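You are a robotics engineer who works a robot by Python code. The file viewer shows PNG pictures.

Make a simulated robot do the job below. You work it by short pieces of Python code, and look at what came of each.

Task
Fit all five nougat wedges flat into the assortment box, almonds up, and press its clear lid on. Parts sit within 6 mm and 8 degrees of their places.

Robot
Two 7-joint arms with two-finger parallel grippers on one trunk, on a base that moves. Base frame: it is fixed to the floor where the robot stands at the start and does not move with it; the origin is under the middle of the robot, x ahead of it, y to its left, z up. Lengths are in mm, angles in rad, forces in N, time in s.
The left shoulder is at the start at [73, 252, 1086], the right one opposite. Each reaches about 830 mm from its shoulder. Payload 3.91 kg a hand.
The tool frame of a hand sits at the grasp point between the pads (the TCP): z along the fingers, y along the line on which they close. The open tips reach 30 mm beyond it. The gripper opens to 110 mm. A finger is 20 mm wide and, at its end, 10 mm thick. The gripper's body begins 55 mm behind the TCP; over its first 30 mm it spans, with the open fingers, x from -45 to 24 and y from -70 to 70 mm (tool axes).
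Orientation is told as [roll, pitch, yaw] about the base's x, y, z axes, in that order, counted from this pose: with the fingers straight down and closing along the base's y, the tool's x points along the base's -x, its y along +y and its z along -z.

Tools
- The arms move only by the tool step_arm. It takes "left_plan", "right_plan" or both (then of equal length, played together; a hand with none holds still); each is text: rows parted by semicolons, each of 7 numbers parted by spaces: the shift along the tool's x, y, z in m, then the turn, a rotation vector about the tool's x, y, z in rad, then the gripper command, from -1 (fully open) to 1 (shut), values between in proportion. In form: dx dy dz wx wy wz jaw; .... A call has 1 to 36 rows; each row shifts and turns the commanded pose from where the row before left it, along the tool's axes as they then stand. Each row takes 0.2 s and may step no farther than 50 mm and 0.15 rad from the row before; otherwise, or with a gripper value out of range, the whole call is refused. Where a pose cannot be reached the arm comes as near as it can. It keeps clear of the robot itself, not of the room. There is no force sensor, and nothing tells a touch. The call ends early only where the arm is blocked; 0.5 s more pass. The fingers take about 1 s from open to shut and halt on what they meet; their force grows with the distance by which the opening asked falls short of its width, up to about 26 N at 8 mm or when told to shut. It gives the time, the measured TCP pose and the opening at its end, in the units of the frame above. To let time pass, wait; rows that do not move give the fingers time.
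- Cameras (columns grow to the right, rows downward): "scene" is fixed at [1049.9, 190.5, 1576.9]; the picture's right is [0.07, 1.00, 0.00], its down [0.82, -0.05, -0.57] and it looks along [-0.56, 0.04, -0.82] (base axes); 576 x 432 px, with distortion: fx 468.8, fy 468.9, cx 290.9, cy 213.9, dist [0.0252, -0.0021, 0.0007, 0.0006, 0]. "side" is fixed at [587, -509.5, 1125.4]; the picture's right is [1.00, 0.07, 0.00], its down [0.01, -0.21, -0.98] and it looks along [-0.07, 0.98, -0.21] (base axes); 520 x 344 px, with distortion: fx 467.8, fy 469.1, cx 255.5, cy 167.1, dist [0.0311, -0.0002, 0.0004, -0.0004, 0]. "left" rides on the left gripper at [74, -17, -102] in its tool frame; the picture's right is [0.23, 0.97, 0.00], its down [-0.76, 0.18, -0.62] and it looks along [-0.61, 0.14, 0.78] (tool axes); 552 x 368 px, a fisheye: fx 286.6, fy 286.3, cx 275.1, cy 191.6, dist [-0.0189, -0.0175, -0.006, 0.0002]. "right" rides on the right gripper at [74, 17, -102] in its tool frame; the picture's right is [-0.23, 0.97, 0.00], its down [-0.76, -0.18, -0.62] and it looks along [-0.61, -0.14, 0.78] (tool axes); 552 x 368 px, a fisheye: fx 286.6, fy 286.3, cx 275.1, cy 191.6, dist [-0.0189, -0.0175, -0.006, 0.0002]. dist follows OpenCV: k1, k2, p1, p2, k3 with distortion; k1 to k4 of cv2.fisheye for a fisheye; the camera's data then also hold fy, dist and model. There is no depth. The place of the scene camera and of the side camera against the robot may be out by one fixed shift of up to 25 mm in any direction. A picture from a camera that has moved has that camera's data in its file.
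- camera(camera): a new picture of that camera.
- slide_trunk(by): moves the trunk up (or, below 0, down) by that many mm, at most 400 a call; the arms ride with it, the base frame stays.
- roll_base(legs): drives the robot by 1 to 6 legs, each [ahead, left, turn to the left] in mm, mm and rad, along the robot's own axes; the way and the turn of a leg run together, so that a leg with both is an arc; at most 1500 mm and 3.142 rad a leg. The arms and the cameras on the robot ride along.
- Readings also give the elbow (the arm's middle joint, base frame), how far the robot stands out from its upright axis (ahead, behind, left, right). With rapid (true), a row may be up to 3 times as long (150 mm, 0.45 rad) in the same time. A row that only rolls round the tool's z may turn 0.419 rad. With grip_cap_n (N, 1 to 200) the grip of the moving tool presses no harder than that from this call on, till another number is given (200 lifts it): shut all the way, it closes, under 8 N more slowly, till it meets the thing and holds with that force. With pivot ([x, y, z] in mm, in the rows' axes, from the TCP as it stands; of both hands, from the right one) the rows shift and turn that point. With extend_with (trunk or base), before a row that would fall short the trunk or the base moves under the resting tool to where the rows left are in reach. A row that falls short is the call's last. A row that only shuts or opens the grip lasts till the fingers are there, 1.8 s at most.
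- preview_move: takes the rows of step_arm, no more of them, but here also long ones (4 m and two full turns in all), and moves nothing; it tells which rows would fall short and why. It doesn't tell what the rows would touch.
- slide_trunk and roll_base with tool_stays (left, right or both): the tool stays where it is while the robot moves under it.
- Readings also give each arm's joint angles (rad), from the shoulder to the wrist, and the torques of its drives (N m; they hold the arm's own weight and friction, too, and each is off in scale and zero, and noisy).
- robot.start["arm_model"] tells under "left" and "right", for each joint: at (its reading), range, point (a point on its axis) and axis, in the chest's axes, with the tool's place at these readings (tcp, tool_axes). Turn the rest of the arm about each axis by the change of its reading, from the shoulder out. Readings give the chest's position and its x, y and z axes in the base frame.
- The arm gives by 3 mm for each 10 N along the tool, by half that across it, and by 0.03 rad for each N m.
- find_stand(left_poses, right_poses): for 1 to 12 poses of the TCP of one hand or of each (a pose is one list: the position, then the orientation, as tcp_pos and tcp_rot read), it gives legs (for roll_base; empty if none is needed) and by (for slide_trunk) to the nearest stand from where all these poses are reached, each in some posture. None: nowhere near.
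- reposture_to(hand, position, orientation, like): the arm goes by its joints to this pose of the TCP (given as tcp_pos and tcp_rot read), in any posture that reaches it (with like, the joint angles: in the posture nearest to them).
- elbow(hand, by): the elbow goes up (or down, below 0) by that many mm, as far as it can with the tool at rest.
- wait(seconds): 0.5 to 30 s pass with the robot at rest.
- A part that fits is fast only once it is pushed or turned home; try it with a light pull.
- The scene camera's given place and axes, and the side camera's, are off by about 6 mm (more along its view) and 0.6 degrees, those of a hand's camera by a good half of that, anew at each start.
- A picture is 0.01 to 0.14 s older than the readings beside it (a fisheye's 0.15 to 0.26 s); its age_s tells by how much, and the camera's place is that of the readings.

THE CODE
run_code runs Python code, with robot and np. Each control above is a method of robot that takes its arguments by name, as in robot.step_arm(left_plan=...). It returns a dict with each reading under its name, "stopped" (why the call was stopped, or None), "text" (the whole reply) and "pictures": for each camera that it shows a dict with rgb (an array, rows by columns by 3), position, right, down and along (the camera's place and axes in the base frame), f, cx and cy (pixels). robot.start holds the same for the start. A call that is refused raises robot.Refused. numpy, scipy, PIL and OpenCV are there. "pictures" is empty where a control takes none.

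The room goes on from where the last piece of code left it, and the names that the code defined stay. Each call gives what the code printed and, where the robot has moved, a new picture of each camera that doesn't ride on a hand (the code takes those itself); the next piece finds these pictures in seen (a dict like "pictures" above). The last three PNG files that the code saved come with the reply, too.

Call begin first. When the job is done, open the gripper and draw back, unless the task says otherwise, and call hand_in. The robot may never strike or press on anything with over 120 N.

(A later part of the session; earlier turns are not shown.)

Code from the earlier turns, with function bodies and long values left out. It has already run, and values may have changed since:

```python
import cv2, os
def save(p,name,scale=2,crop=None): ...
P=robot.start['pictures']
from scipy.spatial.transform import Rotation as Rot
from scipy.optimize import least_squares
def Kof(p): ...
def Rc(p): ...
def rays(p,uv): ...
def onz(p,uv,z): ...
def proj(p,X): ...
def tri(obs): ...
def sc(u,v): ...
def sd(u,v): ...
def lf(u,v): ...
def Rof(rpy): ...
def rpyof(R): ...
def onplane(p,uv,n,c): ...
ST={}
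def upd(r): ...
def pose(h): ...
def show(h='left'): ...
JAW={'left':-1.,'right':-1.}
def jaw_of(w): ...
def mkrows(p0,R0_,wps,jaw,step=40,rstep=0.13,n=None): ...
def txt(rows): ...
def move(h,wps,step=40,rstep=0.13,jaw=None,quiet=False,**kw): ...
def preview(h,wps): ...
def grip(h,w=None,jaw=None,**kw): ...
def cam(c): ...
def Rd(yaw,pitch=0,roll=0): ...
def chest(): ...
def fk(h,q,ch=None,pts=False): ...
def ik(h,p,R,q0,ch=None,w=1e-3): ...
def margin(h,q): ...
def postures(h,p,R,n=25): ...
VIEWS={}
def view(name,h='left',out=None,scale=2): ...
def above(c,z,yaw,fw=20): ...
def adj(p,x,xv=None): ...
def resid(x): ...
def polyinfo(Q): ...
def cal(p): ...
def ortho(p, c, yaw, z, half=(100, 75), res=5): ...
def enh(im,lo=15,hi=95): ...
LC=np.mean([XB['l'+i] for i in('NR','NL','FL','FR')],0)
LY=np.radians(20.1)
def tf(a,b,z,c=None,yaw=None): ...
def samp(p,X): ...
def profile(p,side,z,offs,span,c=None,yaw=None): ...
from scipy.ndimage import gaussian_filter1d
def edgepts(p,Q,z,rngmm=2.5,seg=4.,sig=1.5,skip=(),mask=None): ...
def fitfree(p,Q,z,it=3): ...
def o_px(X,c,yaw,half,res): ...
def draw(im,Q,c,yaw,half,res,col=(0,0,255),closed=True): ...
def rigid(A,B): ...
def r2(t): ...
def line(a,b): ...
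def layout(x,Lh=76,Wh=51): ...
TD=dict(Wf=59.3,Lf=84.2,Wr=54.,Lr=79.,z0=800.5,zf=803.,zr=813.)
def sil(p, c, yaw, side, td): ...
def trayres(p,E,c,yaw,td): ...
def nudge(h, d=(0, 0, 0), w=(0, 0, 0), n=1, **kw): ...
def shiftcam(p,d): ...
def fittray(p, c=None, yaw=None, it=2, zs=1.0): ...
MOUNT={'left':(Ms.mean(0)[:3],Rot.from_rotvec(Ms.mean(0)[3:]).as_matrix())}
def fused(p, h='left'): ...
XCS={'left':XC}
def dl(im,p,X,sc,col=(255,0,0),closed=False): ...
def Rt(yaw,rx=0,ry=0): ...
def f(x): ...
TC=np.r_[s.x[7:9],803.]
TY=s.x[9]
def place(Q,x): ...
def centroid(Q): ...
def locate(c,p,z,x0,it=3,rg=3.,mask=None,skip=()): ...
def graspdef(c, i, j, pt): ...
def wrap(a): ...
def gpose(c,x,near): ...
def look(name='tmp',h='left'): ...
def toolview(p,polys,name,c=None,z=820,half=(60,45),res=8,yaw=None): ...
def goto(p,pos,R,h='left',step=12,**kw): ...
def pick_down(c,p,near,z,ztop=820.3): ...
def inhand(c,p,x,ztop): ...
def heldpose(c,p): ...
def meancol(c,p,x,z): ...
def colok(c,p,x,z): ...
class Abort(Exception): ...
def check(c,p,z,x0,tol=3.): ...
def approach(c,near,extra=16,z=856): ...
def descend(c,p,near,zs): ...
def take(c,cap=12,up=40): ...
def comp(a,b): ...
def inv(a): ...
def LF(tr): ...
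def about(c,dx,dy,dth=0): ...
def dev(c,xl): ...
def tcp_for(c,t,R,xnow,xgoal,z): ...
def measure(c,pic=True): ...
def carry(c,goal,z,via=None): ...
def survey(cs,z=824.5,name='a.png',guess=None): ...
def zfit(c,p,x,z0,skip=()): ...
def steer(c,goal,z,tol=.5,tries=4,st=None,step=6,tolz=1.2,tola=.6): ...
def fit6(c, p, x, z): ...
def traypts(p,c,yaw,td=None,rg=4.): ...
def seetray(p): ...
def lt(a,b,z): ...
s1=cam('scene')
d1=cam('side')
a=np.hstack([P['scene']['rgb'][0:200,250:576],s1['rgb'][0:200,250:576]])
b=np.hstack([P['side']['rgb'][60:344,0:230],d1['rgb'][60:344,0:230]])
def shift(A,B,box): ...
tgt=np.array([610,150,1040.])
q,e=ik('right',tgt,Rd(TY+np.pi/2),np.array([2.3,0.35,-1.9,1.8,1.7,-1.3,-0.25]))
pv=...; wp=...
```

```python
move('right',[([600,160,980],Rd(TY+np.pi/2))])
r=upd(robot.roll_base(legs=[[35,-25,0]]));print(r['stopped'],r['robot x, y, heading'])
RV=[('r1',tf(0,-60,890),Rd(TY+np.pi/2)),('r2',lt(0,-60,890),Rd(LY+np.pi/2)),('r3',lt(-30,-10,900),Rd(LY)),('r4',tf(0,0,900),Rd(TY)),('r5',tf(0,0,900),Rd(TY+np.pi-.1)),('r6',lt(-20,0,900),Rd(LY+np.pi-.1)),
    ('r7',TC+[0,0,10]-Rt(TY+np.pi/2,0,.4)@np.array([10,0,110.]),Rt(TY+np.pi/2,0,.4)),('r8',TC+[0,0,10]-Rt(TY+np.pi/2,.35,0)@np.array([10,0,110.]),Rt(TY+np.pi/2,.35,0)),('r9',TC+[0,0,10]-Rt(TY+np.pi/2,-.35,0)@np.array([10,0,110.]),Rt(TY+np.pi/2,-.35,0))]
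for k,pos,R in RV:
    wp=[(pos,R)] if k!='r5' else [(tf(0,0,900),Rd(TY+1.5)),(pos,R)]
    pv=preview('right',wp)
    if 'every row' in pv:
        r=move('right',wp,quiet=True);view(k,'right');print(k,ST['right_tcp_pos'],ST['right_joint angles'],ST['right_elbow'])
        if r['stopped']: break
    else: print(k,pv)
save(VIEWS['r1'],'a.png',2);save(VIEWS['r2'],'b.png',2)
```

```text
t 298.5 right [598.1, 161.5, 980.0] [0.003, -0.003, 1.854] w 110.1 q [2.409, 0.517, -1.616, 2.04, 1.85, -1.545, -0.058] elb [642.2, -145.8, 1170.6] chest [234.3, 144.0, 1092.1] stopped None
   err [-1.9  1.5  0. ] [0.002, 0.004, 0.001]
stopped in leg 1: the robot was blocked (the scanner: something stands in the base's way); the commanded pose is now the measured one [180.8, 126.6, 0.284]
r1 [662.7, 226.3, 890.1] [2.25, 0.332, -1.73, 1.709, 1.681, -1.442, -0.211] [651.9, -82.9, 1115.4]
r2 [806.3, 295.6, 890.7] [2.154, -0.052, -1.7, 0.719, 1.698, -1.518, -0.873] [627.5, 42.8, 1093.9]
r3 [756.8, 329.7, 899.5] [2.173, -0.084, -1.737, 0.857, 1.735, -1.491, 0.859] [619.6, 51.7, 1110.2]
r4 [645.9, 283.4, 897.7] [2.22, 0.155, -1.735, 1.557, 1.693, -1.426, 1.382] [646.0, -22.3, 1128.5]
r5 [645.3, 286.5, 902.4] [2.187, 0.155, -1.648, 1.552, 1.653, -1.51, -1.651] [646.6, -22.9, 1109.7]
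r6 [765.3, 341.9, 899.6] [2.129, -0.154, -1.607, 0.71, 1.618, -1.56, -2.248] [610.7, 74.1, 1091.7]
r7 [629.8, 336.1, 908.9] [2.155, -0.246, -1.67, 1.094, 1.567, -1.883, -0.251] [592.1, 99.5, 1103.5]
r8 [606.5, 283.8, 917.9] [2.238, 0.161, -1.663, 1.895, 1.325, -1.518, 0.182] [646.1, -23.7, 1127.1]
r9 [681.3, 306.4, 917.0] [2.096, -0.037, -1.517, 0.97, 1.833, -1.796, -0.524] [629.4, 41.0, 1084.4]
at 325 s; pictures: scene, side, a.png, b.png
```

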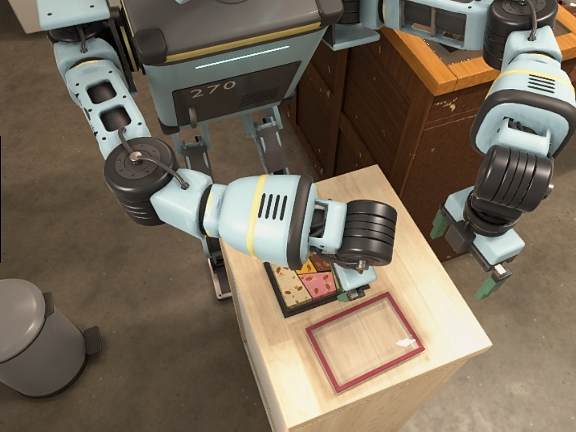

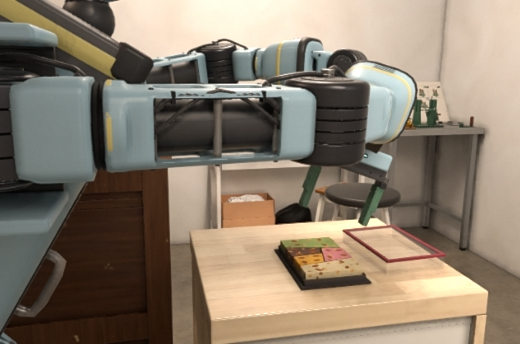

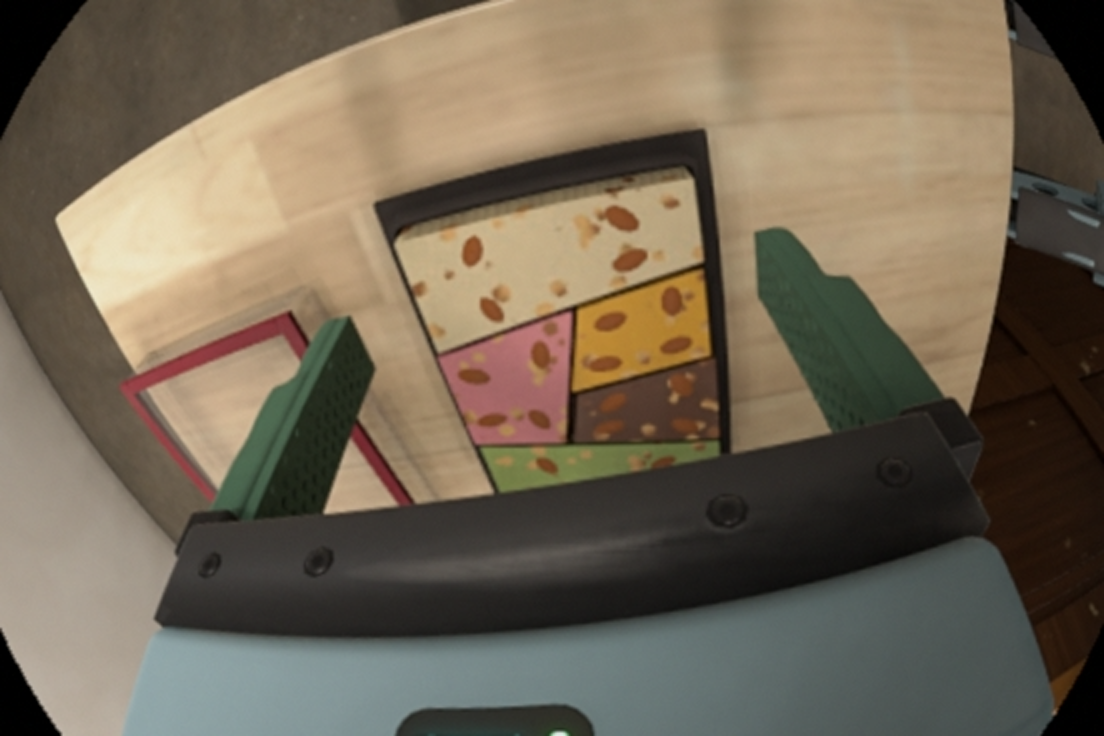

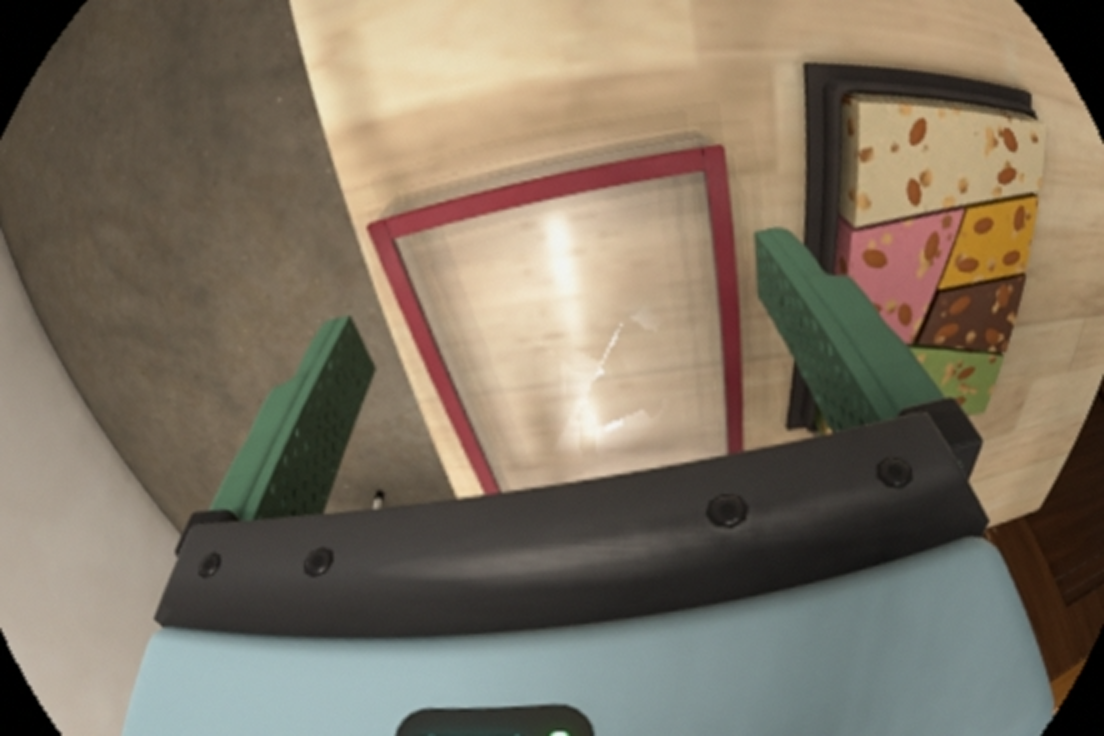

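```python
move('right',[(tf(0,-90,930),Rd(TY+np.pi/2))],quiet=True)
r=upd(robot.roll_base(legs=[[0,-15,0]]));print(r['stopped'],r['robot x, y, heading'])
LD=dict(W=57.2,L=82.,b=7.,h=3.)
def lidframe(y):
    # y: x,y,z(top),yaw,tilt about u,tilt about v
    return y[:3],Rot.from_euler('z',y[3]).as_matrix()@Rot.from_rotvec([y[4],y[5],0]).as_matrix()
SD={'N':(0,-1),'F':(0,1),'L':(1,1),'R':(1,-1)}
def lidedge(p,y,side,inner,ld):
    c,R=lidframe(y);o=R.T@(p['position']-c);ax,sg=SD[side];off=(ld['W'],ld['L'])[ax]-(ld['b'] if inner else 0)
    out=o[ax]*sg>off
    z=-ld['h'] if out!=inner else 0.
    return ax,sg,off,z
def redness(c): return (c[...,0]-c[...,1])/(c[...,0]+c[...,1]+20.)
def lidpts(p,y,ld=None,rg=3.):
    ld=ld or LD;c,R=lidframe(y);out=[]
    for side in SD:
        for inner in(False,True):
            ax,sg,off,z=lidedge(p,y,side,inner,ld);half=(ld['L'],ld['W'])[ax]-(ld['b']+3 if inner else 4);dr=-1 if inner else 1
            offs=np.arange(-rg-2,rg+2,.1);ts=np.linspace(-half,half,int(half/2)+1)
            def W(o,t):
                X=np.zeros(np.shape(o)+(3,));X[...,ax]=sg*(off+dr*o);X[...,1-ax]=t;X[...,2]=z;return c+X@R.T
            for t0,t1 in zip(ts[:-1],ts[1:]):
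                O,T=np.meshgrid(offs,np.linspace(t0,t1,5));pr=samp(p,W(O,T)).mean(0)
                if not np.isfinite(pr).all(): continue
                g=-gaussian_filter1d(redness(pr),2,order=1,mode='nearest');m=20+np.argmax(g[20:-20]);ins=pr[m-19];ou=pr[m+19]
                if redness(ins)<.24 or redness(ou)>.14 or ins[2]<ins[1]-4 or ou[1]<ins[1]+45: continue
                seg=pr[m-19:m+20,1];lev=(seg[:20].min()+ou[1])/2;k=len(seg)-1-np.argmax(seg[::-1]<lev)
                if k>=len(seg)-1: continue
                of=offs[m-19+k]+.1*(lev-seg[k])/(seg[k+1]-seg[k]);out.append((side,inner,proj(p,W(np.array(of),(t0+t1)/2))[0]))
    return out
def lidres(p,E,y,ld):
    c,R=lidframe(y);o=R.T@(p['position']-c);r=[]
    for side in SD:
        for inner in(False,True):
            uv=[e[2] for e in E if e[0]==side and e[1]==inner]
            if not uv: continue
            ax,sg,off,z=lidedge(p,y,side,inner,ld);d=rays(p,uv)@R;X=o+d*((z-o[2])/d[:,2])[:,None];r.append(X[:,ax]*sg-off)
    return np.concatenate(r) if r else np.zeros(0)
LID=np.r_[LC[:2],827.5,LY,0,0]
ks=['l_a','l_b','l_c','l_d','lid1','brown1','y1','y3','v0'];FV={k:fused(VIEWS[k]) for k in ks};ES={k:lidpts(FV[k],LID) for k in ks}
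print({k:[sum(e[0]==s for e in ES[k]) for s in'NFLR'] for k in ks})
def f(x):
    ld=dict(zip('WLbh',x[:4]));y=np.r_[x[4:8],0,0];xv=x[8:].reshape(-1,6);r=[(xv[:,:3]/.6).ravel(),(xv[:,3:]/.001).ravel()]
    for k,v in zip(ks,xv): r.append(lidres(adj(FV[k],np.zeros(6),v),ES[k],y,ld)/.4)
    return np.concatenate(r)
s=least_squares(f,np.r_[57.2,82,7,3,LID[:4],np.zeros(6*len(ks))],loss='soft_l1',x_scale='jac',max_nfev=20)
print(s.x[:8],np.degrees(s.x[7]),np.median(np.abs(s.fun[6*len(ks):]))*.4);print(s.x[8:].reshape(-1,6)*[1,1,1,1e3,1e3,1e3])
LD=dict(zip('WLbh',s.x[:4]));LID=np.r_[s.x[4:8],0,0]
```

```text
None [181.6, 112.6, 0.285]
{'l_a': [64, 0, 30, 19], 'l_b': [44, 55, 32, 34], 'l_c': [46, 46, 49, 0], 'l_d': [75, 75, 39, 34], 'lid1': [75, 37, 23, 48], 'brown1': [56, 32, 49, 20], 'y1': [75, 0, 49, 45], 'y3': [67, 36, 37, 46], 'v0': [64, 0, 43, 32]}
[ 57.52  82.46   6.83   1.77 783.16 351.   826.28   0.35] 20.24456649794858 0.14408646704614014
[[-0.1  -0.07  0.11 -0.03  0.   -0.04]
 [-0.9  -0.33  0.05 -1.34 -0.5  -0.43]
 [ 0.01 -0.6  -0.04  0.18  0.01 -0.29]
 [-0.58 -0.05 -0.14  0.7   0.92 -0.29]
 [ 0.77  0.64  0.18 -0.21  0.51  0.32]
 [-0.34  0.16  0.1  -1.53  0.3   0.65]
 [ 0.46 -0.26 -0.17 -0.02  0.37 -1.25]
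 [ 0.1   0.15 -0.94 -0.08  0.46  0.26]
 [ 0.45  0.42  0.59 -0.   -0.65  0.52]]
at 327 s; pictures: scene, side
```

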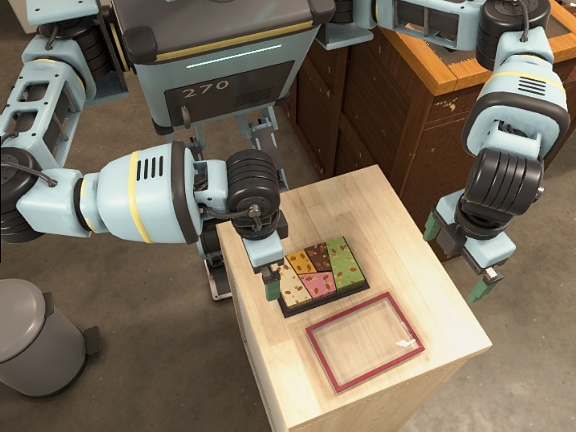

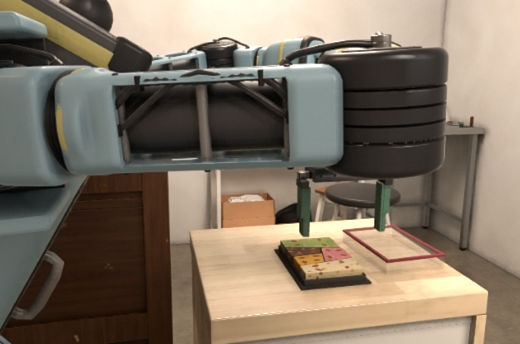

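```python
ks=['r%d'%i for i in range(1,10)]
Ms=np.array([np.r_[VIEWS[k]['tcp'][1].T@(VIEWS[k]['position']-VIEWS[k]['tcp'][0]),Rot.from_matrix(VIEWS[k]['tcp'][1].T@Rc(VIEWS[k])).as_rotvec()] for k in ks])
XCS['right']=np.zeros(6);MOUNT['right']=(Ms.mean(0)[:3],Rot.from_rotvec(Ms.mean(0)[3:]).as_matrix())
FV={k:fused(VIEWS[k],'right') for k in ks}
x=np.zeros(9+6*len(ks))
def vw(x,i,k): return adj(FV[k],x[:6],x[9+6*i:15+6*i]+np.r_[x[6:9],0,0,0])
for it,rg in enumerate((6,3,2.5)):
    EL={k:lidpts(vw(x,i,k),LID,rg=rg) for i,k in enumerate(ks)};ET={k:traypts(vw(x,i,k),TC,TY,rg=rg) for i,k in enumerate(ks)}
    def f(x):
        xv=x[9:].reshape(-1,6);r=[x[:3]/4,x[3:6]/.007,x[6:9]/1.,(xv[:,:3]/.5).ravel(),(xv[:,3:]/.001).ravel()]
        for i,k in enumerate(ks):
            p=vw(x,i,k);r.append(lidres(p,EL[k],LID,LD)/.5)
            if ET[k]: r.append(trayres(p,ET[k],TC,TY,TD)/.5)
        return np.concatenate(r)
    s=least_squares(f,x,loss='soft_l1',x_scale='jac',max_nfev=12);x=s.x
    print(x[:3],x[3:6]*1e3,x[6:9],np.median(np.abs(s.fun[9+6*len(ks):]))*.5,[(len(EL[k]),len(ET[k])) for k in ks])
print(x[9:].reshape(-1,6)*[1,1,1,1e3,1e3,1e3])
XCS['right']=x[:6].copy();mp,mR=MOUNT['right'];MOUNT['right']=(mp+mR@x[:3],mR@Rot.from_rotvec(x[3:6]).as_matrix());print(MOUNT['right'][0])
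p=fused(VIEWS['r2'],'right');t,R=p['tcp'];im=cv2.resize(p['rgb'],None,fx=4,fy=4,interpolation=cv2.INTER_CUBIC)
for sg in(-1,1):
    dl(im,p,t+np.array([[10,55*sg,-30],[10,55*sg,30],[-10,55*sg,30],[-10,55*sg,-30]])@R.T,4,(255,255,0))
    dl(im,p,t+np.array([[10,55*sg,30],[10,65*sg,30],[-10,65*sg,30],[-10,55*sg,30]])@R.T,4,(0,0,255))
def lidring(y,dz=0):
    c,R=lidframe(y);return c+np.array([[-LD['W'],-LD['L'],dz],[LD['W'],-LD['L'],dz],[LD['W'],LD['L'],dz],[-LD['W'],LD['L'],dz]])@R.T
dl(im,p,lidring(LID),4,(0,255,255),True);dl(im,p,lidring(LID,-25.5),4,(0,0,255),True)
save(im[150:1100,500:1850],'a.png',1)
```

```text
[ 0.6   0.74 -0.57] [ 7.89 -1.49  0.67] [-0.65 -0.02  1.27] 0.15596936029947983 [(73, 50), (173, 29), (184, 37), (80, 13), (46, 73), (181, 24), (142, 31), (133, 41), (166, 49)]
[ 0.57  0.7  -0.58] [ 7.72 -1.36  0.78] [-0.65 -0.01  1.27] 0.1556498075039947 [(75, 49), (172, 29), (183, 39), (82, 12), (52, 77), (186, 25), (143, 32), (134, 41), (166, 49)]
[ 0.56  0.71 -0.58] [ 7.75 -1.35  0.8 ] [-0.65 -0.01  1.27] 0.1542543905887115 [(75, 49), (172, 29), (183, 39), (82, 12), (53, 78), (187, 25), (143, 32), (134, 41), (166, 49)]
[[ 0.37 -0.62  0.16  0.12 -0.67  1.26]
 [-0.61 -0.1  -0.2  -1.63  1.26  0.03]
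 [ 0.38 -1.09 -0.52 -1.11 -0.19 -2.29]
 [-0.47  0.65  0.5  -0.89 -0.03  0.56]
 [ 0.19 -0.01 -0.56 -0.23  0.49 -0.94]
 [-0.18 -0.05 -0.63 -0.54  8.01  0.05]
 [ 0.33 -0.04  0.23 -0.16 -0.2  -0.34]
 [-0.07  0.66  1.2   0.17 -0.09  0.48]
 [-0.25  0.29  0.42 -3.68  0.58  0.6 ]]
[  73.79   17.24 -102.06]
at 327 s; pictures: a.png
```

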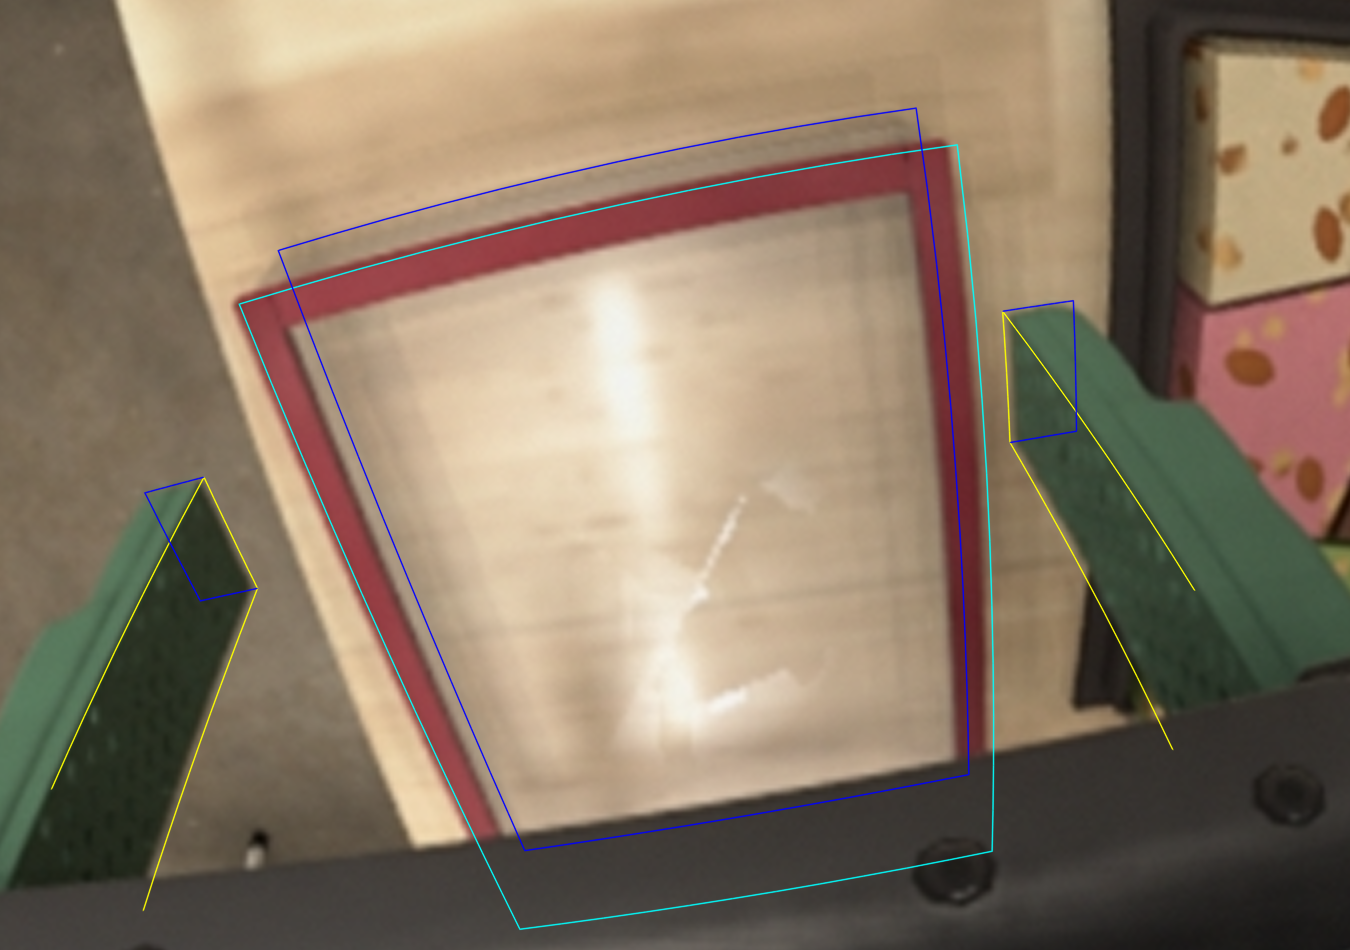

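```python
LC=LID[:3].copy();LY=LID[3]
def fitlid(p,y0,free=(0,1,2,3),rg=3.,zs=1.5):
    y=y0.copy();free=list(free)
    for it in range(2):
        E=lidpts(p,y,rg=rg if it==0 else 2.)
        def f(v):
            yy=y.copy();yy[free]=v;return np.r_[lidres(p,E,yy,LD),.3*(yy-y0)/[10,10,zs,.1,.01,.01]]
        s=least_squares(f,y[free],loss='soft_l1',f_scale=.3,x_scale=np.array([1,1,1,.01,.01,.01])[free]);y[free]=s.x
    return y,[sum(e[0]==k for e in E) for k in'NFLR'],round(float(np.median(np.abs(s.fun))),2)
HS={'left':1,'right':-1}
def hpose(h,y,gap,z): return tf(0,HS[h]*(LD['L']+10+gap),z,y,y[3]),Rd(y[3]-HS[h]*np.pi/2)
for h in HS:
    wp=[hpose(h,LID,10,885)];pv=preview(h,wp);print(pv)
    if 'every row' not in pv: raise Abort(pv)
    move(h,wp,jaw=jaw_of(50))
def look2():
    upd(robot.wait(seconds=.5));out={}
    for h in HS:
        p=cam(h);p['tcp']=pose(h);out[h]=fused(p,h)
    return out
def rel(h,p,y):
    # the TCP in the lid's axes: across, gap to the wall, depth of the tips under the top, yaw error
    c,R=lidframe(y);t,Rm=p['tcp'];d=R.T@(t-c);ya=np.arctan2(-Rm[1,0],-Rm[0,0])
    return np.array([d[0],HS[h]*d[1]-LD['L']-10,30-d[2],np.degrees(wrap(ya-y[3]+HS[h]*np.pi/2))])
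def pic2(pp,ys,name='a.png',extra=None):
    ims=[]
    for h in HS:
        im=cv2.resize(pp[h]['rgb'],None,fx=3,fy=3,interpolation=cv2.INTER_CUBIC);dl(im,pp[h],lidring(ys[h]),3,(0,255,255),True)
        if extra: extra(im,h)
        ims.append(im[150:800,330:1330])
    save(np.vstack(ims),name,1)
pp=look2();ys={}
for h in HS:
    ys[h],n,m=fitlid(pp[h],LID);print(h,ys[h],np.degrees(ys[h][3]),n,m,rel(h,pp[h],ys[h]))
pic2(pp,ys)
```

```text
every row is in reach
t 328.3 left [747.6, 447.6, 884.8] [0.001, -0.005, -1.218] w 81.9 q [2.192, 0.387, -1.805, 1.164, 1.731, -1.419, -0.747] elb [464.4, 561.6, 1113.7] chest [238.2, 128.8, 1101.6] stopped None
   err [-0.1  0.5 -0.2] [-0.004, -0.003, -0.001]
every row is in reach
t 329.8 right [818.2, 253.0, 885.6] [0.004, 0.003, 1.923] w 50.5 q [2.084, 0.035, -1.585, 0.805, 1.567, -1.552, -0.873] elb [640.5, 5.2, 1082.4] chest [239.1, 129.6, 1099.2] stopped None
   err [-0.4 -1.9  0.6] [-0.004, 0.003, -0.001]
left [782.23 351.53 825.81   0.35   0.     0.  ] 20.099873586126282 [2, 19, 31, 0] 0.18 [  0.18   9.32 -27.97   0.08]
right [783.57 349.09 826.81   0.36   0.     0.  ] 20.397048557602695 [1, 16, 0, 32] 0.21 [ -0.7    9.55 -27.8   -0.27]
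at 330 s; pictures: scene, side, a.png
```

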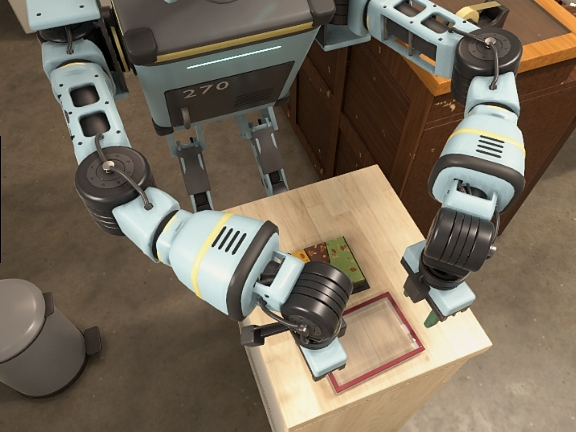

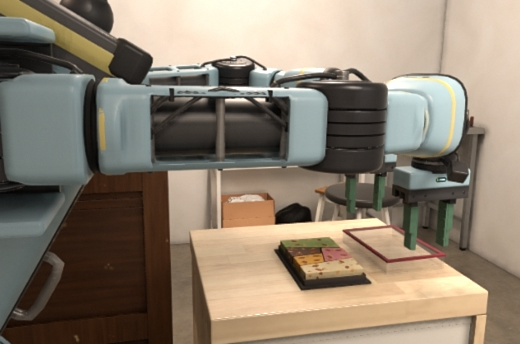

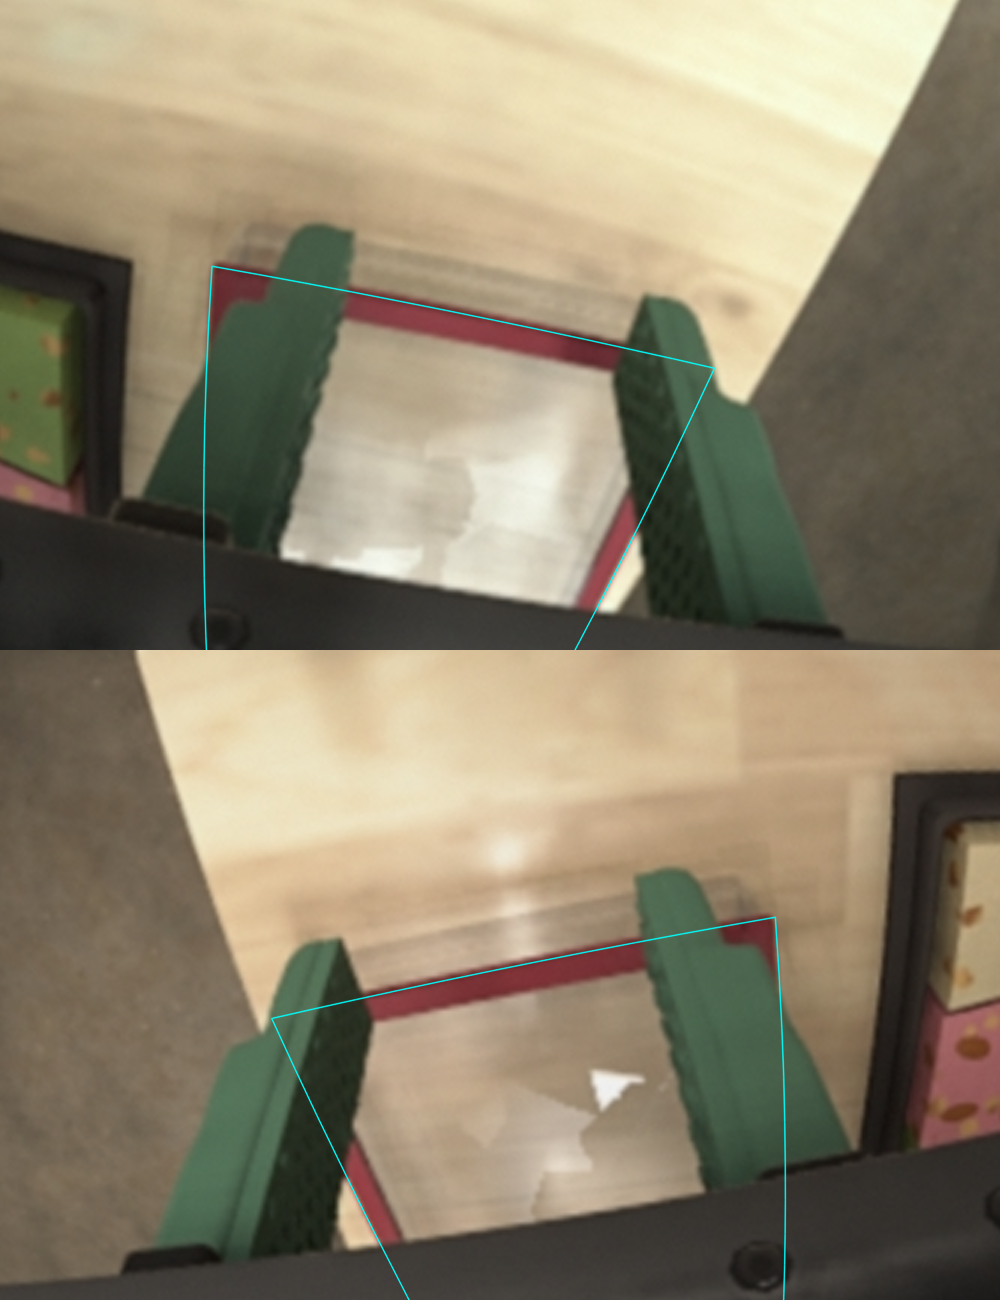

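```python
def nudge2(ds,ws=None,n=1,hold=0,**kw):
    plans={}
    for h in HS:
        p,R=pose(h);d=R.T@np.array(ds[h],float)/1000/n;w=R.T@np.array(ws[h] if ws else (0,0,0),float)/n;dR=Rot.from_rotvec(w).as_matrix();rows=[]
        for i in range(n): rows.append(list(d)+list(w)+[JAW[h]]);d=dR.T@d
        rows+=[[0]*6+[JAW[h]]]*hold;plans[h+'_plan']=txt(rows)
    r=upd(robot.step_arm(**plans,**kw))
    if r['stopped']: print('STOPPED',r['stopped'])
    return r
def seelid(y0,tol=3.5):
    pp=look2();ys={}
    for h in HS:
        ys[h],n,m=fitlid(pp[h],y0);print(h,ys[h][:3],np.degrees(ys[h][3]).round(2),n,m,'rel',rel(h,pp[h],ys[h]),'tcp',pp[h]['tcp'][0])
    pic2(pp,ys)
    for h in HS:
        if np.linalg.norm((ys[h]-y0)[:2])>tol: raise Abort('lid not as expected')
    return pp,ys
def both_to(pp,ys,gap,depth,step=6,gain=1.):
    ds={};ws={}
    for h in HS:
        y=ys[h].copy();yaw=LID[3];t,Rm=pp[h]['tcp']
        end=tf(0,HS[h]*LD['L'],0,y,y[3]);pos=tf(0,HS[h]*(10+gap),y[2]+30-depth,end,yaw)
        ds[h]=(pos-t)*gain;ws[h]=Rot.from_matrix(Rd(yaw-HS[h]*np.pi/2)@Rm.T).as_rotvec()*.7
    n=max(1,int(np.ceil(max(np.linalg.norm(d) for d in ds.values())/step)));return nudge2(ds,ws,n)
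both_to(pp,ys,8,-4);pp,ys=seelid(LID)
both_to(pp,ys,7,5);pp,ys=seelid(LID)
if min(rel(h,pp[h],ys[h])[2] for h in HS)<2.5: raise Abort('held up')
both_to(pp,ys,6,18);pp,ys=seelid(LID)
for h in HS: show(h)
```

```text
left [782.17 352.13 826.05] 20.06 [3, 3, 27, 0] 0.29 rel [-0.4   8.69 -4.13  0.19] tcp [747.11 447.02 860.18]
right [784.67 349.77 826.95] 20.34 [4, 5, 0, 27] 0.31 rel [ 0.41  7.94 -4.61 -0.21] tcp [819.96 255.77 861.56]
left [782.37 352.01 826.94] 19.89 [3, 1, 28, 0] 0.29 rel [-0.49  6.25  4.37  0.31] tcp [748.33 444.67 852.57]
right [789.57 343.67 834.45] 20.2 [2, 0, 0, 24] 0.08 rel [-3.39 -0.28 14.19  0.03] tcp [818.22 255.99 850.26]
Traceback (most recent call last):
  File "code63", line 27, in <module>
    both_to(pp,ys,7,5);pp,ys=seelid(LID)
                             ~~~~~~^^^^^
  File "code63", line 17, in seelid
    if np.linalg.norm((ys[h]-y0)[:2])>tol: raise Abort('lid not as expected')
                                           ^^^^^^^^^^^^^^^^^^^^^^^^^^^^^^^^^^
Abort: lid not as expected
at 333 s; pictures: scene, side, a.png
```

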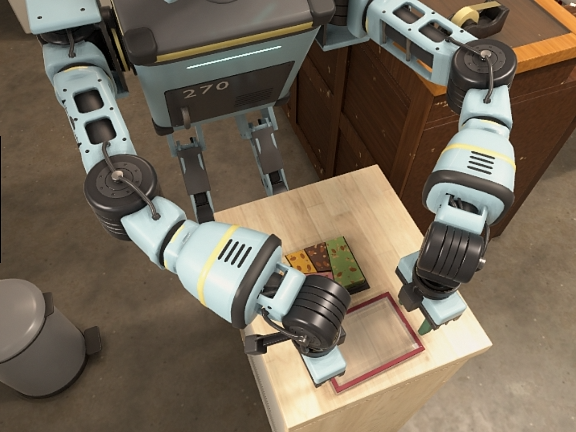

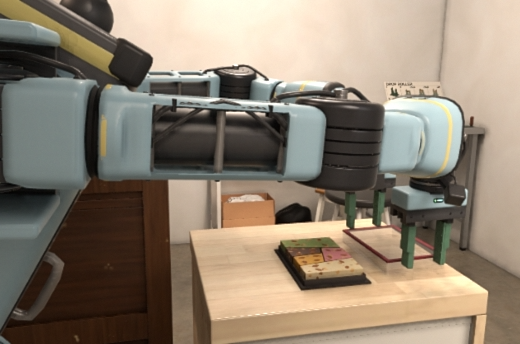

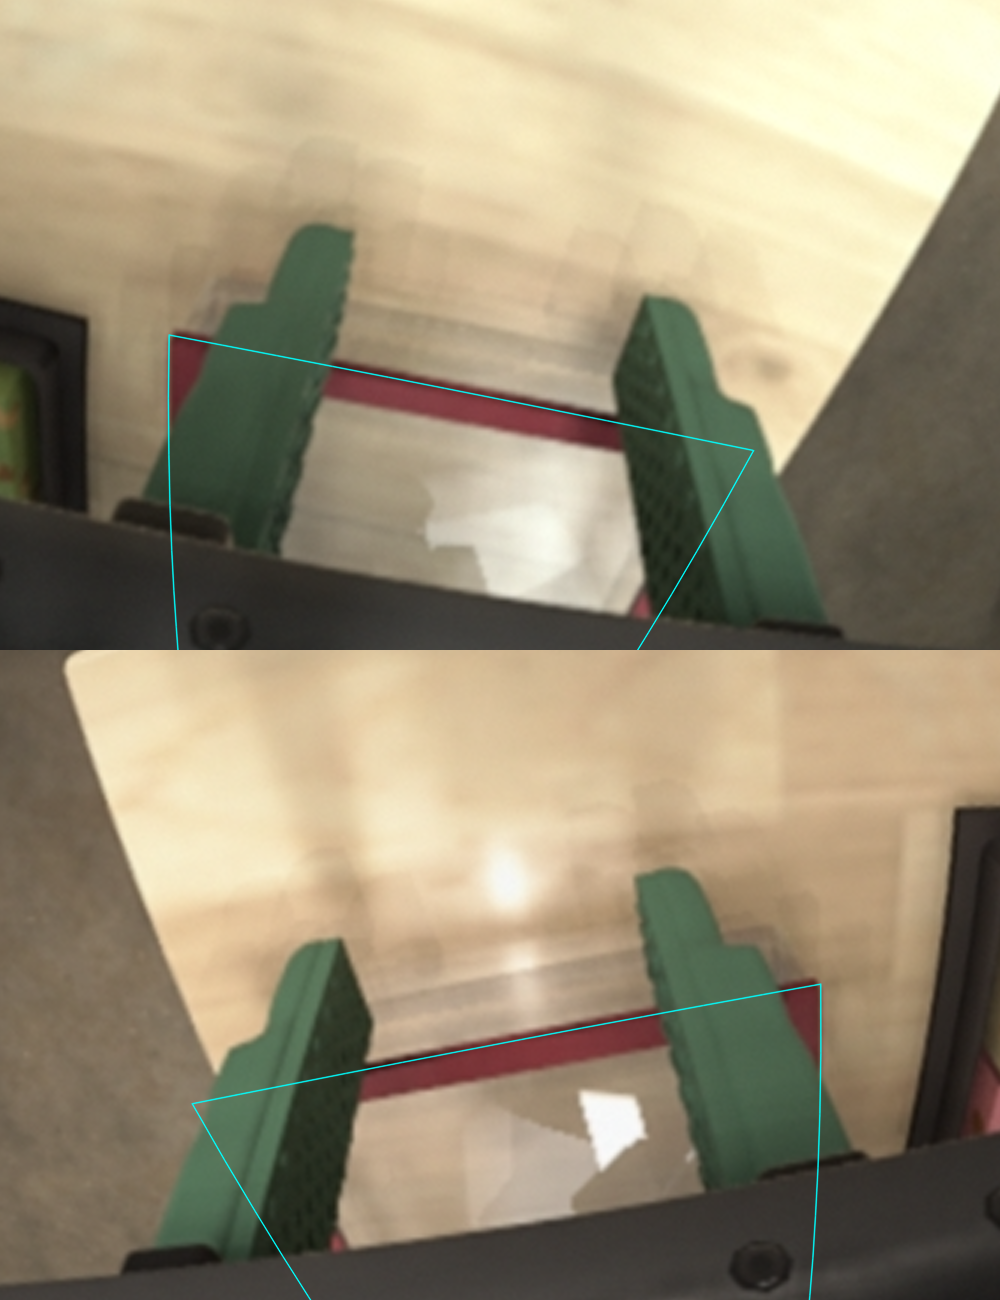

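```python
for h in HS: JAW[h]=jaw_of(26)
nudge2({h:(0,0,0) for h in HS},n=3)
ZOFF={'left':0.,'right':-.7}
def seelid(y0,tol=3.5,zs=None,pic=True):
    pp=look2();ys={}
    for h in HS:
        y=y0.copy();y[2]=y0[2]+ZOFF[h] if zs is None else pp[h]['tcp'][0][2]-zs[h]
        ys[h],n,m=fitlid(pp[h],y,free=(0,1,3));print(h,ys[h][:3],np.degrees(ys[h][3]).round(2),n,m,'rel',rel(h,pp[h],ys[h]),'tcp',pp[h]['tcp'][0])
    if pic: pic2(pp,ys)
    for h in HS:
        if np.linalg.norm((ys[h]-y0)[:2])>tol: raise Abort('lid not as expected')
    return pp,ys
pp,ys=seelid(LID)
both_to(pp,ys,6,18);pp,ys=seelid(LID)
for h in HS: show(h);print(fitlid(pp[h],ys[h])[0])
```

```text
left [782.55 351.48 826.28] 20.01 [23, 3, 21, 0] 0.21 rel [-0.24  6.92  3.62  0.19] tcp [748.33 444.78 852.66]
right [784.85 348.24 825.58] 20.13 [21, 2, 0, 21] 0.2 rel [-0.59  5.87  5.56  0.57] tcp [818.15 255.71 850.02]
left [783.09 352.28 826.28] 20.38 [15, 2, 21, 0] 0.24 rel [ 1.3   5.27 18.57 -0.23] tcp [750.27 444.35 837.71]
right [783.25 350.41 825.58] 20.27 [12, 0, 0, 22] 0.32 rel [ 0.23  7.21 17.52 -0.08] tcp [817.99 256.99 838.06]
t 336.7 left [749.8, 444.6, 837.8] [-0.006, 0.002, -1.219] w 25.8 q [2.115, 0.361, -1.806, 1.121, 1.688, -1.372, -0.756] elb [469.3, 551.5, 1085.9] chest [239.1, 129.5, 1099.2] stopped None
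[783.01 351.73 825.74   0.35   0.     0.  ]
t 336.7 right [817.6, 257.1, 837.5] [-0.002, 0.002, 1.922] w 25.6 q [2.007, 0.012, -1.595, 0.761, 1.518, -1.484, -0.888] elb [637.3, 11.7, 1054.9] chest [239.1, 129.5, 1099.2] stopped None
[788.43 344.78 834.41   0.35   0.     0.  ]
at 337 s; pictures: scene, side, a.png
```

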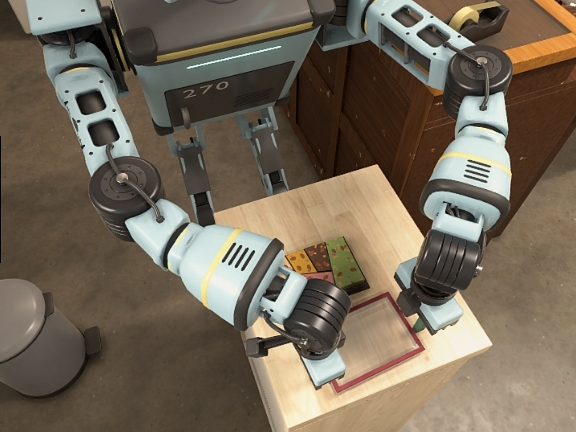

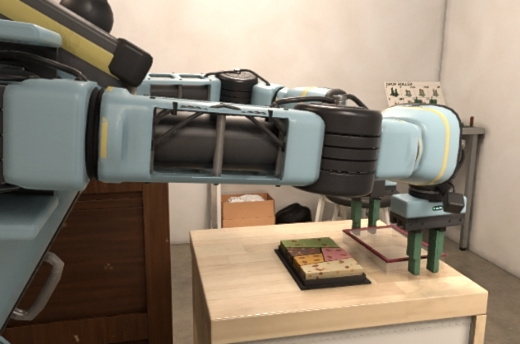

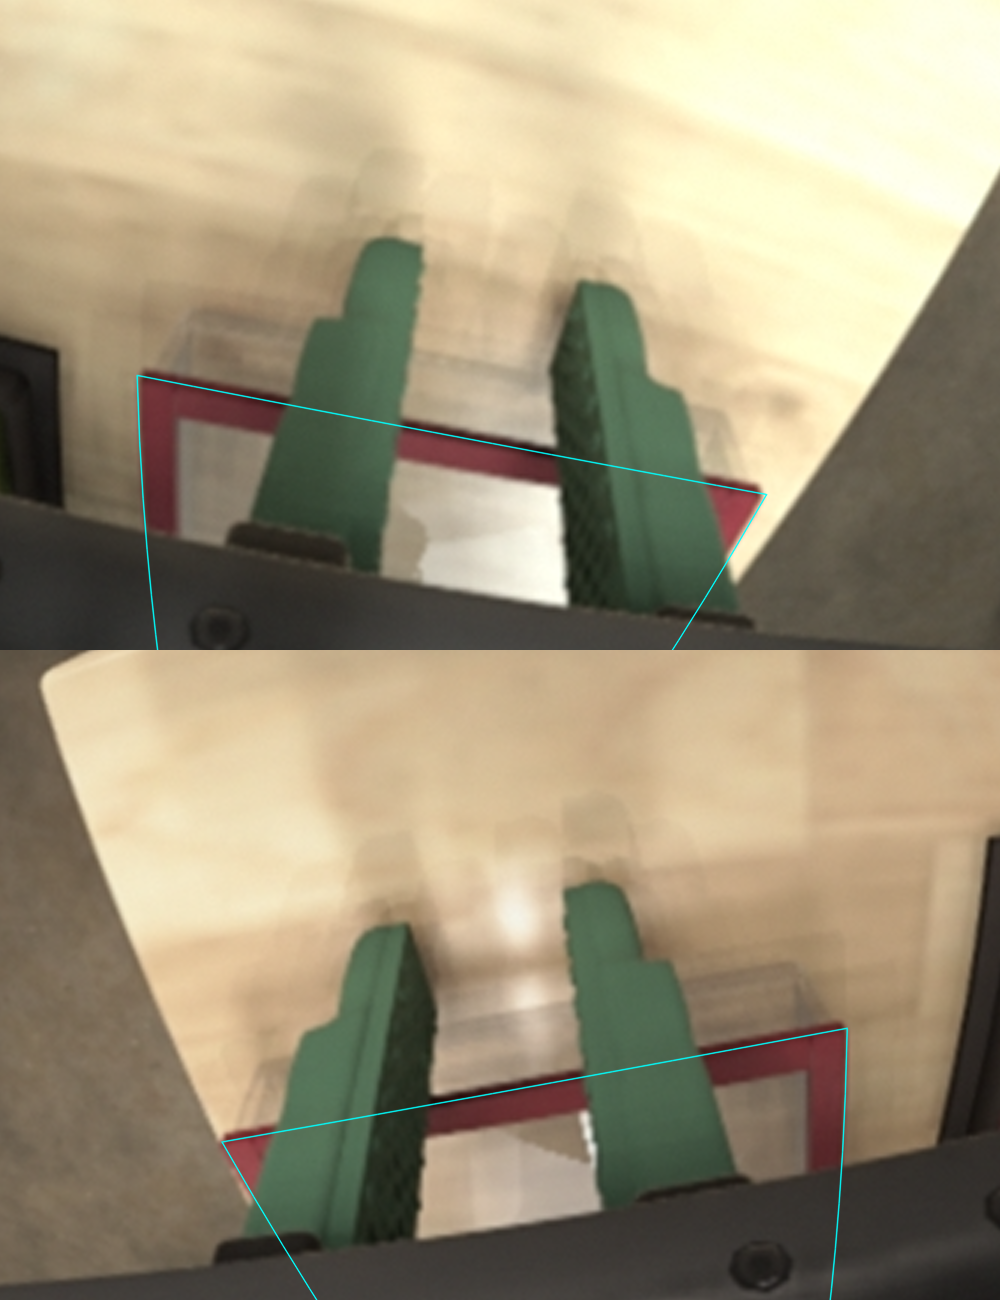

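```python
def jac(h):
    q=np.array(ST[h+'_joint angles']);p0,R0_=fk(h,q);J=np.zeros((6,7))
    for i in range(7):
        dq=q.copy();dq[i]+=1e-4;p1,R1=fk(h,dq);J[:3,i]=(p1-p0)/1e-4/1000;J[3:,i]=Rot.from_matrix(R1@R0_.T).as_rotvec()/1e-4
    return J
def torq(k=4):
    a={h:[] for h in HS}
    for i in range(k):
        upd(robot.wait(seconds=.5))
        for h in HS: a[h].append(ST[h+'_joint torques'])
    return {h:np.mean(a[h],0) for h in HS}
def force(t1,t0,yaw):
    out={}
    for h in HS:
        J=jac(h)[:3];F=np.linalg.lstsq(J.T,t1[h]-t0[h],rcond=None)[0];out[h]=(Rot.from_euler('z',-yaw).apply(F)).round(1).tolist()
    return out
both_to(pp,ys,2,18,step=3);pp,ys=seelid(LID);T0=torq()
vl=np.array([-np.sin(LY),np.cos(LY),0]);tot=0
for d in(2,1.5,1.5):
    nudge2({h:-HS[h]*d*vl for h in HS},n=2);tot+=d;print('in by',tot);pp,ys=seelid(LID);print(force(torq(3),T0,LY))
```

```text
left [782.5  352.81 826.28] 20.15 [17, 3, 21, 0] 0.21 rel [-0.36  2.63 18.23  0.05] tcp [749.42 441.97 838.05]
right [783.79 350.79 825.58] 20.11 [15, 0, 0, 21] 0.2 rel [-0.26  2.06 17.96  0.05] tcp [816.04 261.95 837.63]
in by 2
left [782.05 352.14 826.28] 20.09 [17, 5, 22, 0] 0.21 rel [-0.17  0.94 17.75  0.1 ] tcp [749.82 439.8  838.53]
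right [785.27 350.28 825.58] 20.05 [17, 3, 0, 24] 0.25 rel [-0.6  -1.26 19.25  0.12] tcp [815.97 264.4  836.33]
{'left': [-0.0, 0.2, 0.2], 'right': [1.1, 0.4, -0.9]}
in by 3.5
left [781.52 353.51 826.28] 20.17 [19, 5, 24, 0] 0.2 rel [-0.25 -1.1  18.19  0.05] tcp [749.78 439.18 838.09]
right [783.85 350.51 825.58] 20.09 [17, 2, 0, 24] 0.27 rel [-0.42 -1.18 19.55  0.13] tcp [814.8  264.64 836.04]
{'left': [0.4, -2.4, 0.2], 'right': [-0.6, 2.3, -2.1]}
in by 5.0
left [782.84 353.25 826.28] 20.13 [19, 5, 23, 0] 0.2 rel [-0.13 -0.88 17.85  0.11] tcp [751.2  439.19 838.43]
right [784.5  350.64 825.58] 19.95 [17, 2, 0, 24] 0.27 rel [-0.36 -1.13 19.49  0.15] tcp [815.32 264.67 836.09]
{'left': [1.0, -5.9, -0.2], 'right': [0.2, 5.7, -0.8]}
at 348 s; pictures: scene, side, a.png
```

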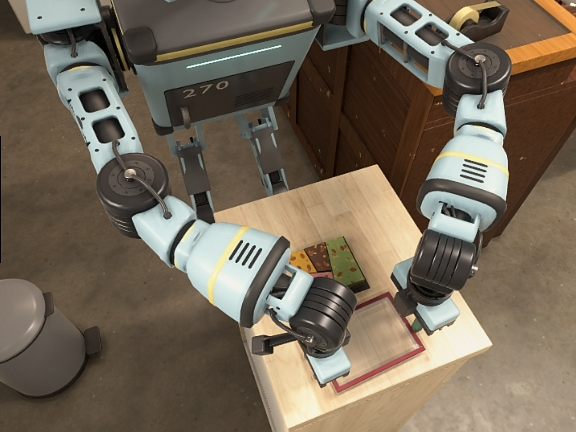

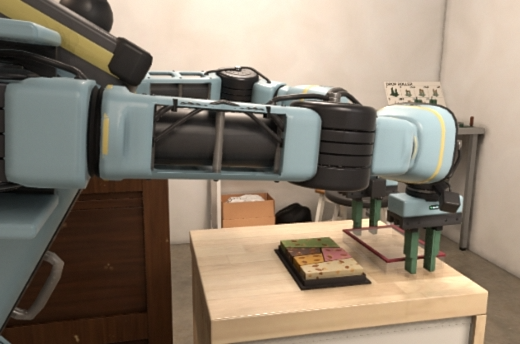

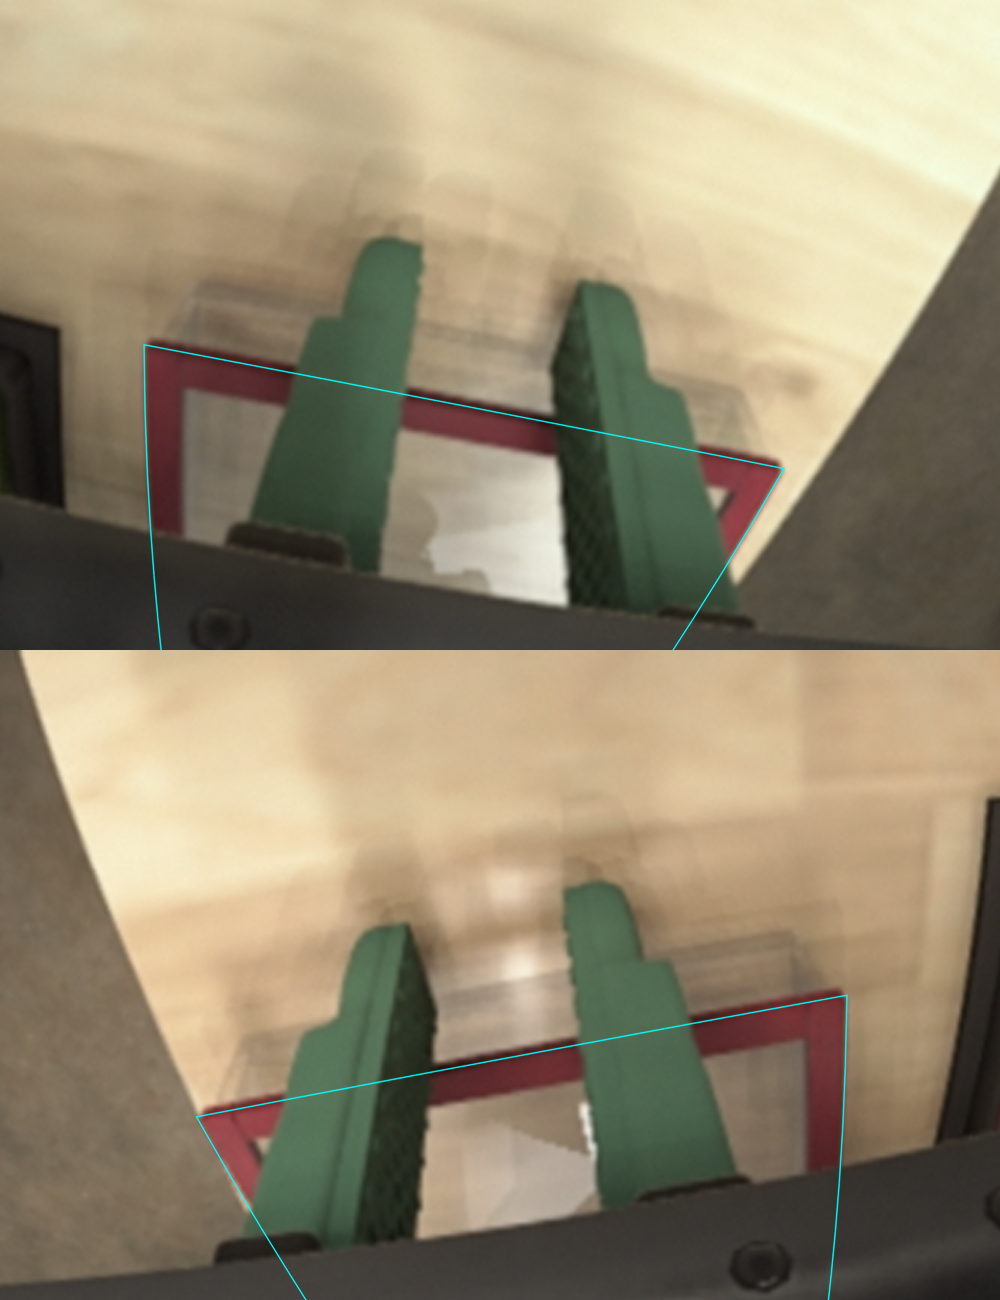

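```python
nudge2({h:-HS[h]*2.5*vl for h in HS},n=3);pp,ys=seelid(LID);print(force(torq(3),T0,LY))
ZS={h:pp[h]['tcp'][0][2]-ys[h][2] for h in HS};print(ZS)
ZS={'left':12.,'right':10.6}
REFIM={h:pp[h]['rgb'].copy() for h in HS}
def redmask(im): 
    f=im.astype(float);return np.clip((redness(f)-.1)/.15,0,1)*(f[...,2]>=f[...,1]-6)*(f[...,0]>50)
def slip(pp):
    out={}
    for h in HS:
        a=redmask(REFIM[h])[130:240,150:420].astype(np.float32);b=redmask(pp[h]['rgb'])[130:240,150:420].astype(np.float32)
        m=cv2.matchTemplate(cv2.resize(b,None,fx=4,fy=4),cv2.resize(a,None,fx=4,fy=4)[32:-32,32:-32],cv2.TM_CCOEFF_NORMED);i=np.unravel_index(m.argmax(),m.shape);out[h]=((i[1]-32)/4,(i[0]-32)/4,round(float(m.max()),2))
    return out
nudge2({h:(0,0,6) for h in HS},n=4);pp,ys=seelid(LID,zs=ZS);print(slip(pp),force(torq(3),T0,LY))
save(cam('side'),'b.png',6,(310,190,480,300))
```

```text
left [782.81 352.95 826.28] 20.27 [19, 5, 23, 0] 0.23 rel [-0.15 -0.73 17.43  0.14] tcp [750.89 438.95 838.85]
right [784.18 350.56 825.58] 20.21 [17, 2, 0, 24] 0.25 rel [-0.45 -1.45 19.77  0.05] tcp [815.19 265.   835.81]
{'left': [-0.5, -11.0, -0.6], 'right': [1.6, 10.2, -1.7]}
{'left': np.float64(12.565358972164859), 'right': np.float64(10.229058813344864)}
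left [783.09 351.82 830.05] 20.31 [19, 5, 23, 0] 0.18 rel [-0.12 -1.11 18.    0.02] tcp [751.26 437.46 842.05]
right [784.85 350.48 830.52] 20.16 [17, 2, 0, 24] 0.21 rel [-0.37 -1.19 19.4   0.05] tcp [815.96 264.67 841.12]
{'left': (np.float64(0.0), np.float64(0.0), 1.0), 'right': (np.float64(0.0), np.float64(0.0), 1.0)} {'left': [0.1, -10.1, 0.5], 'right': [1.5, 10.1, 0.3]}
at 354 s; pictures: scene, side, a.png, b.png
```

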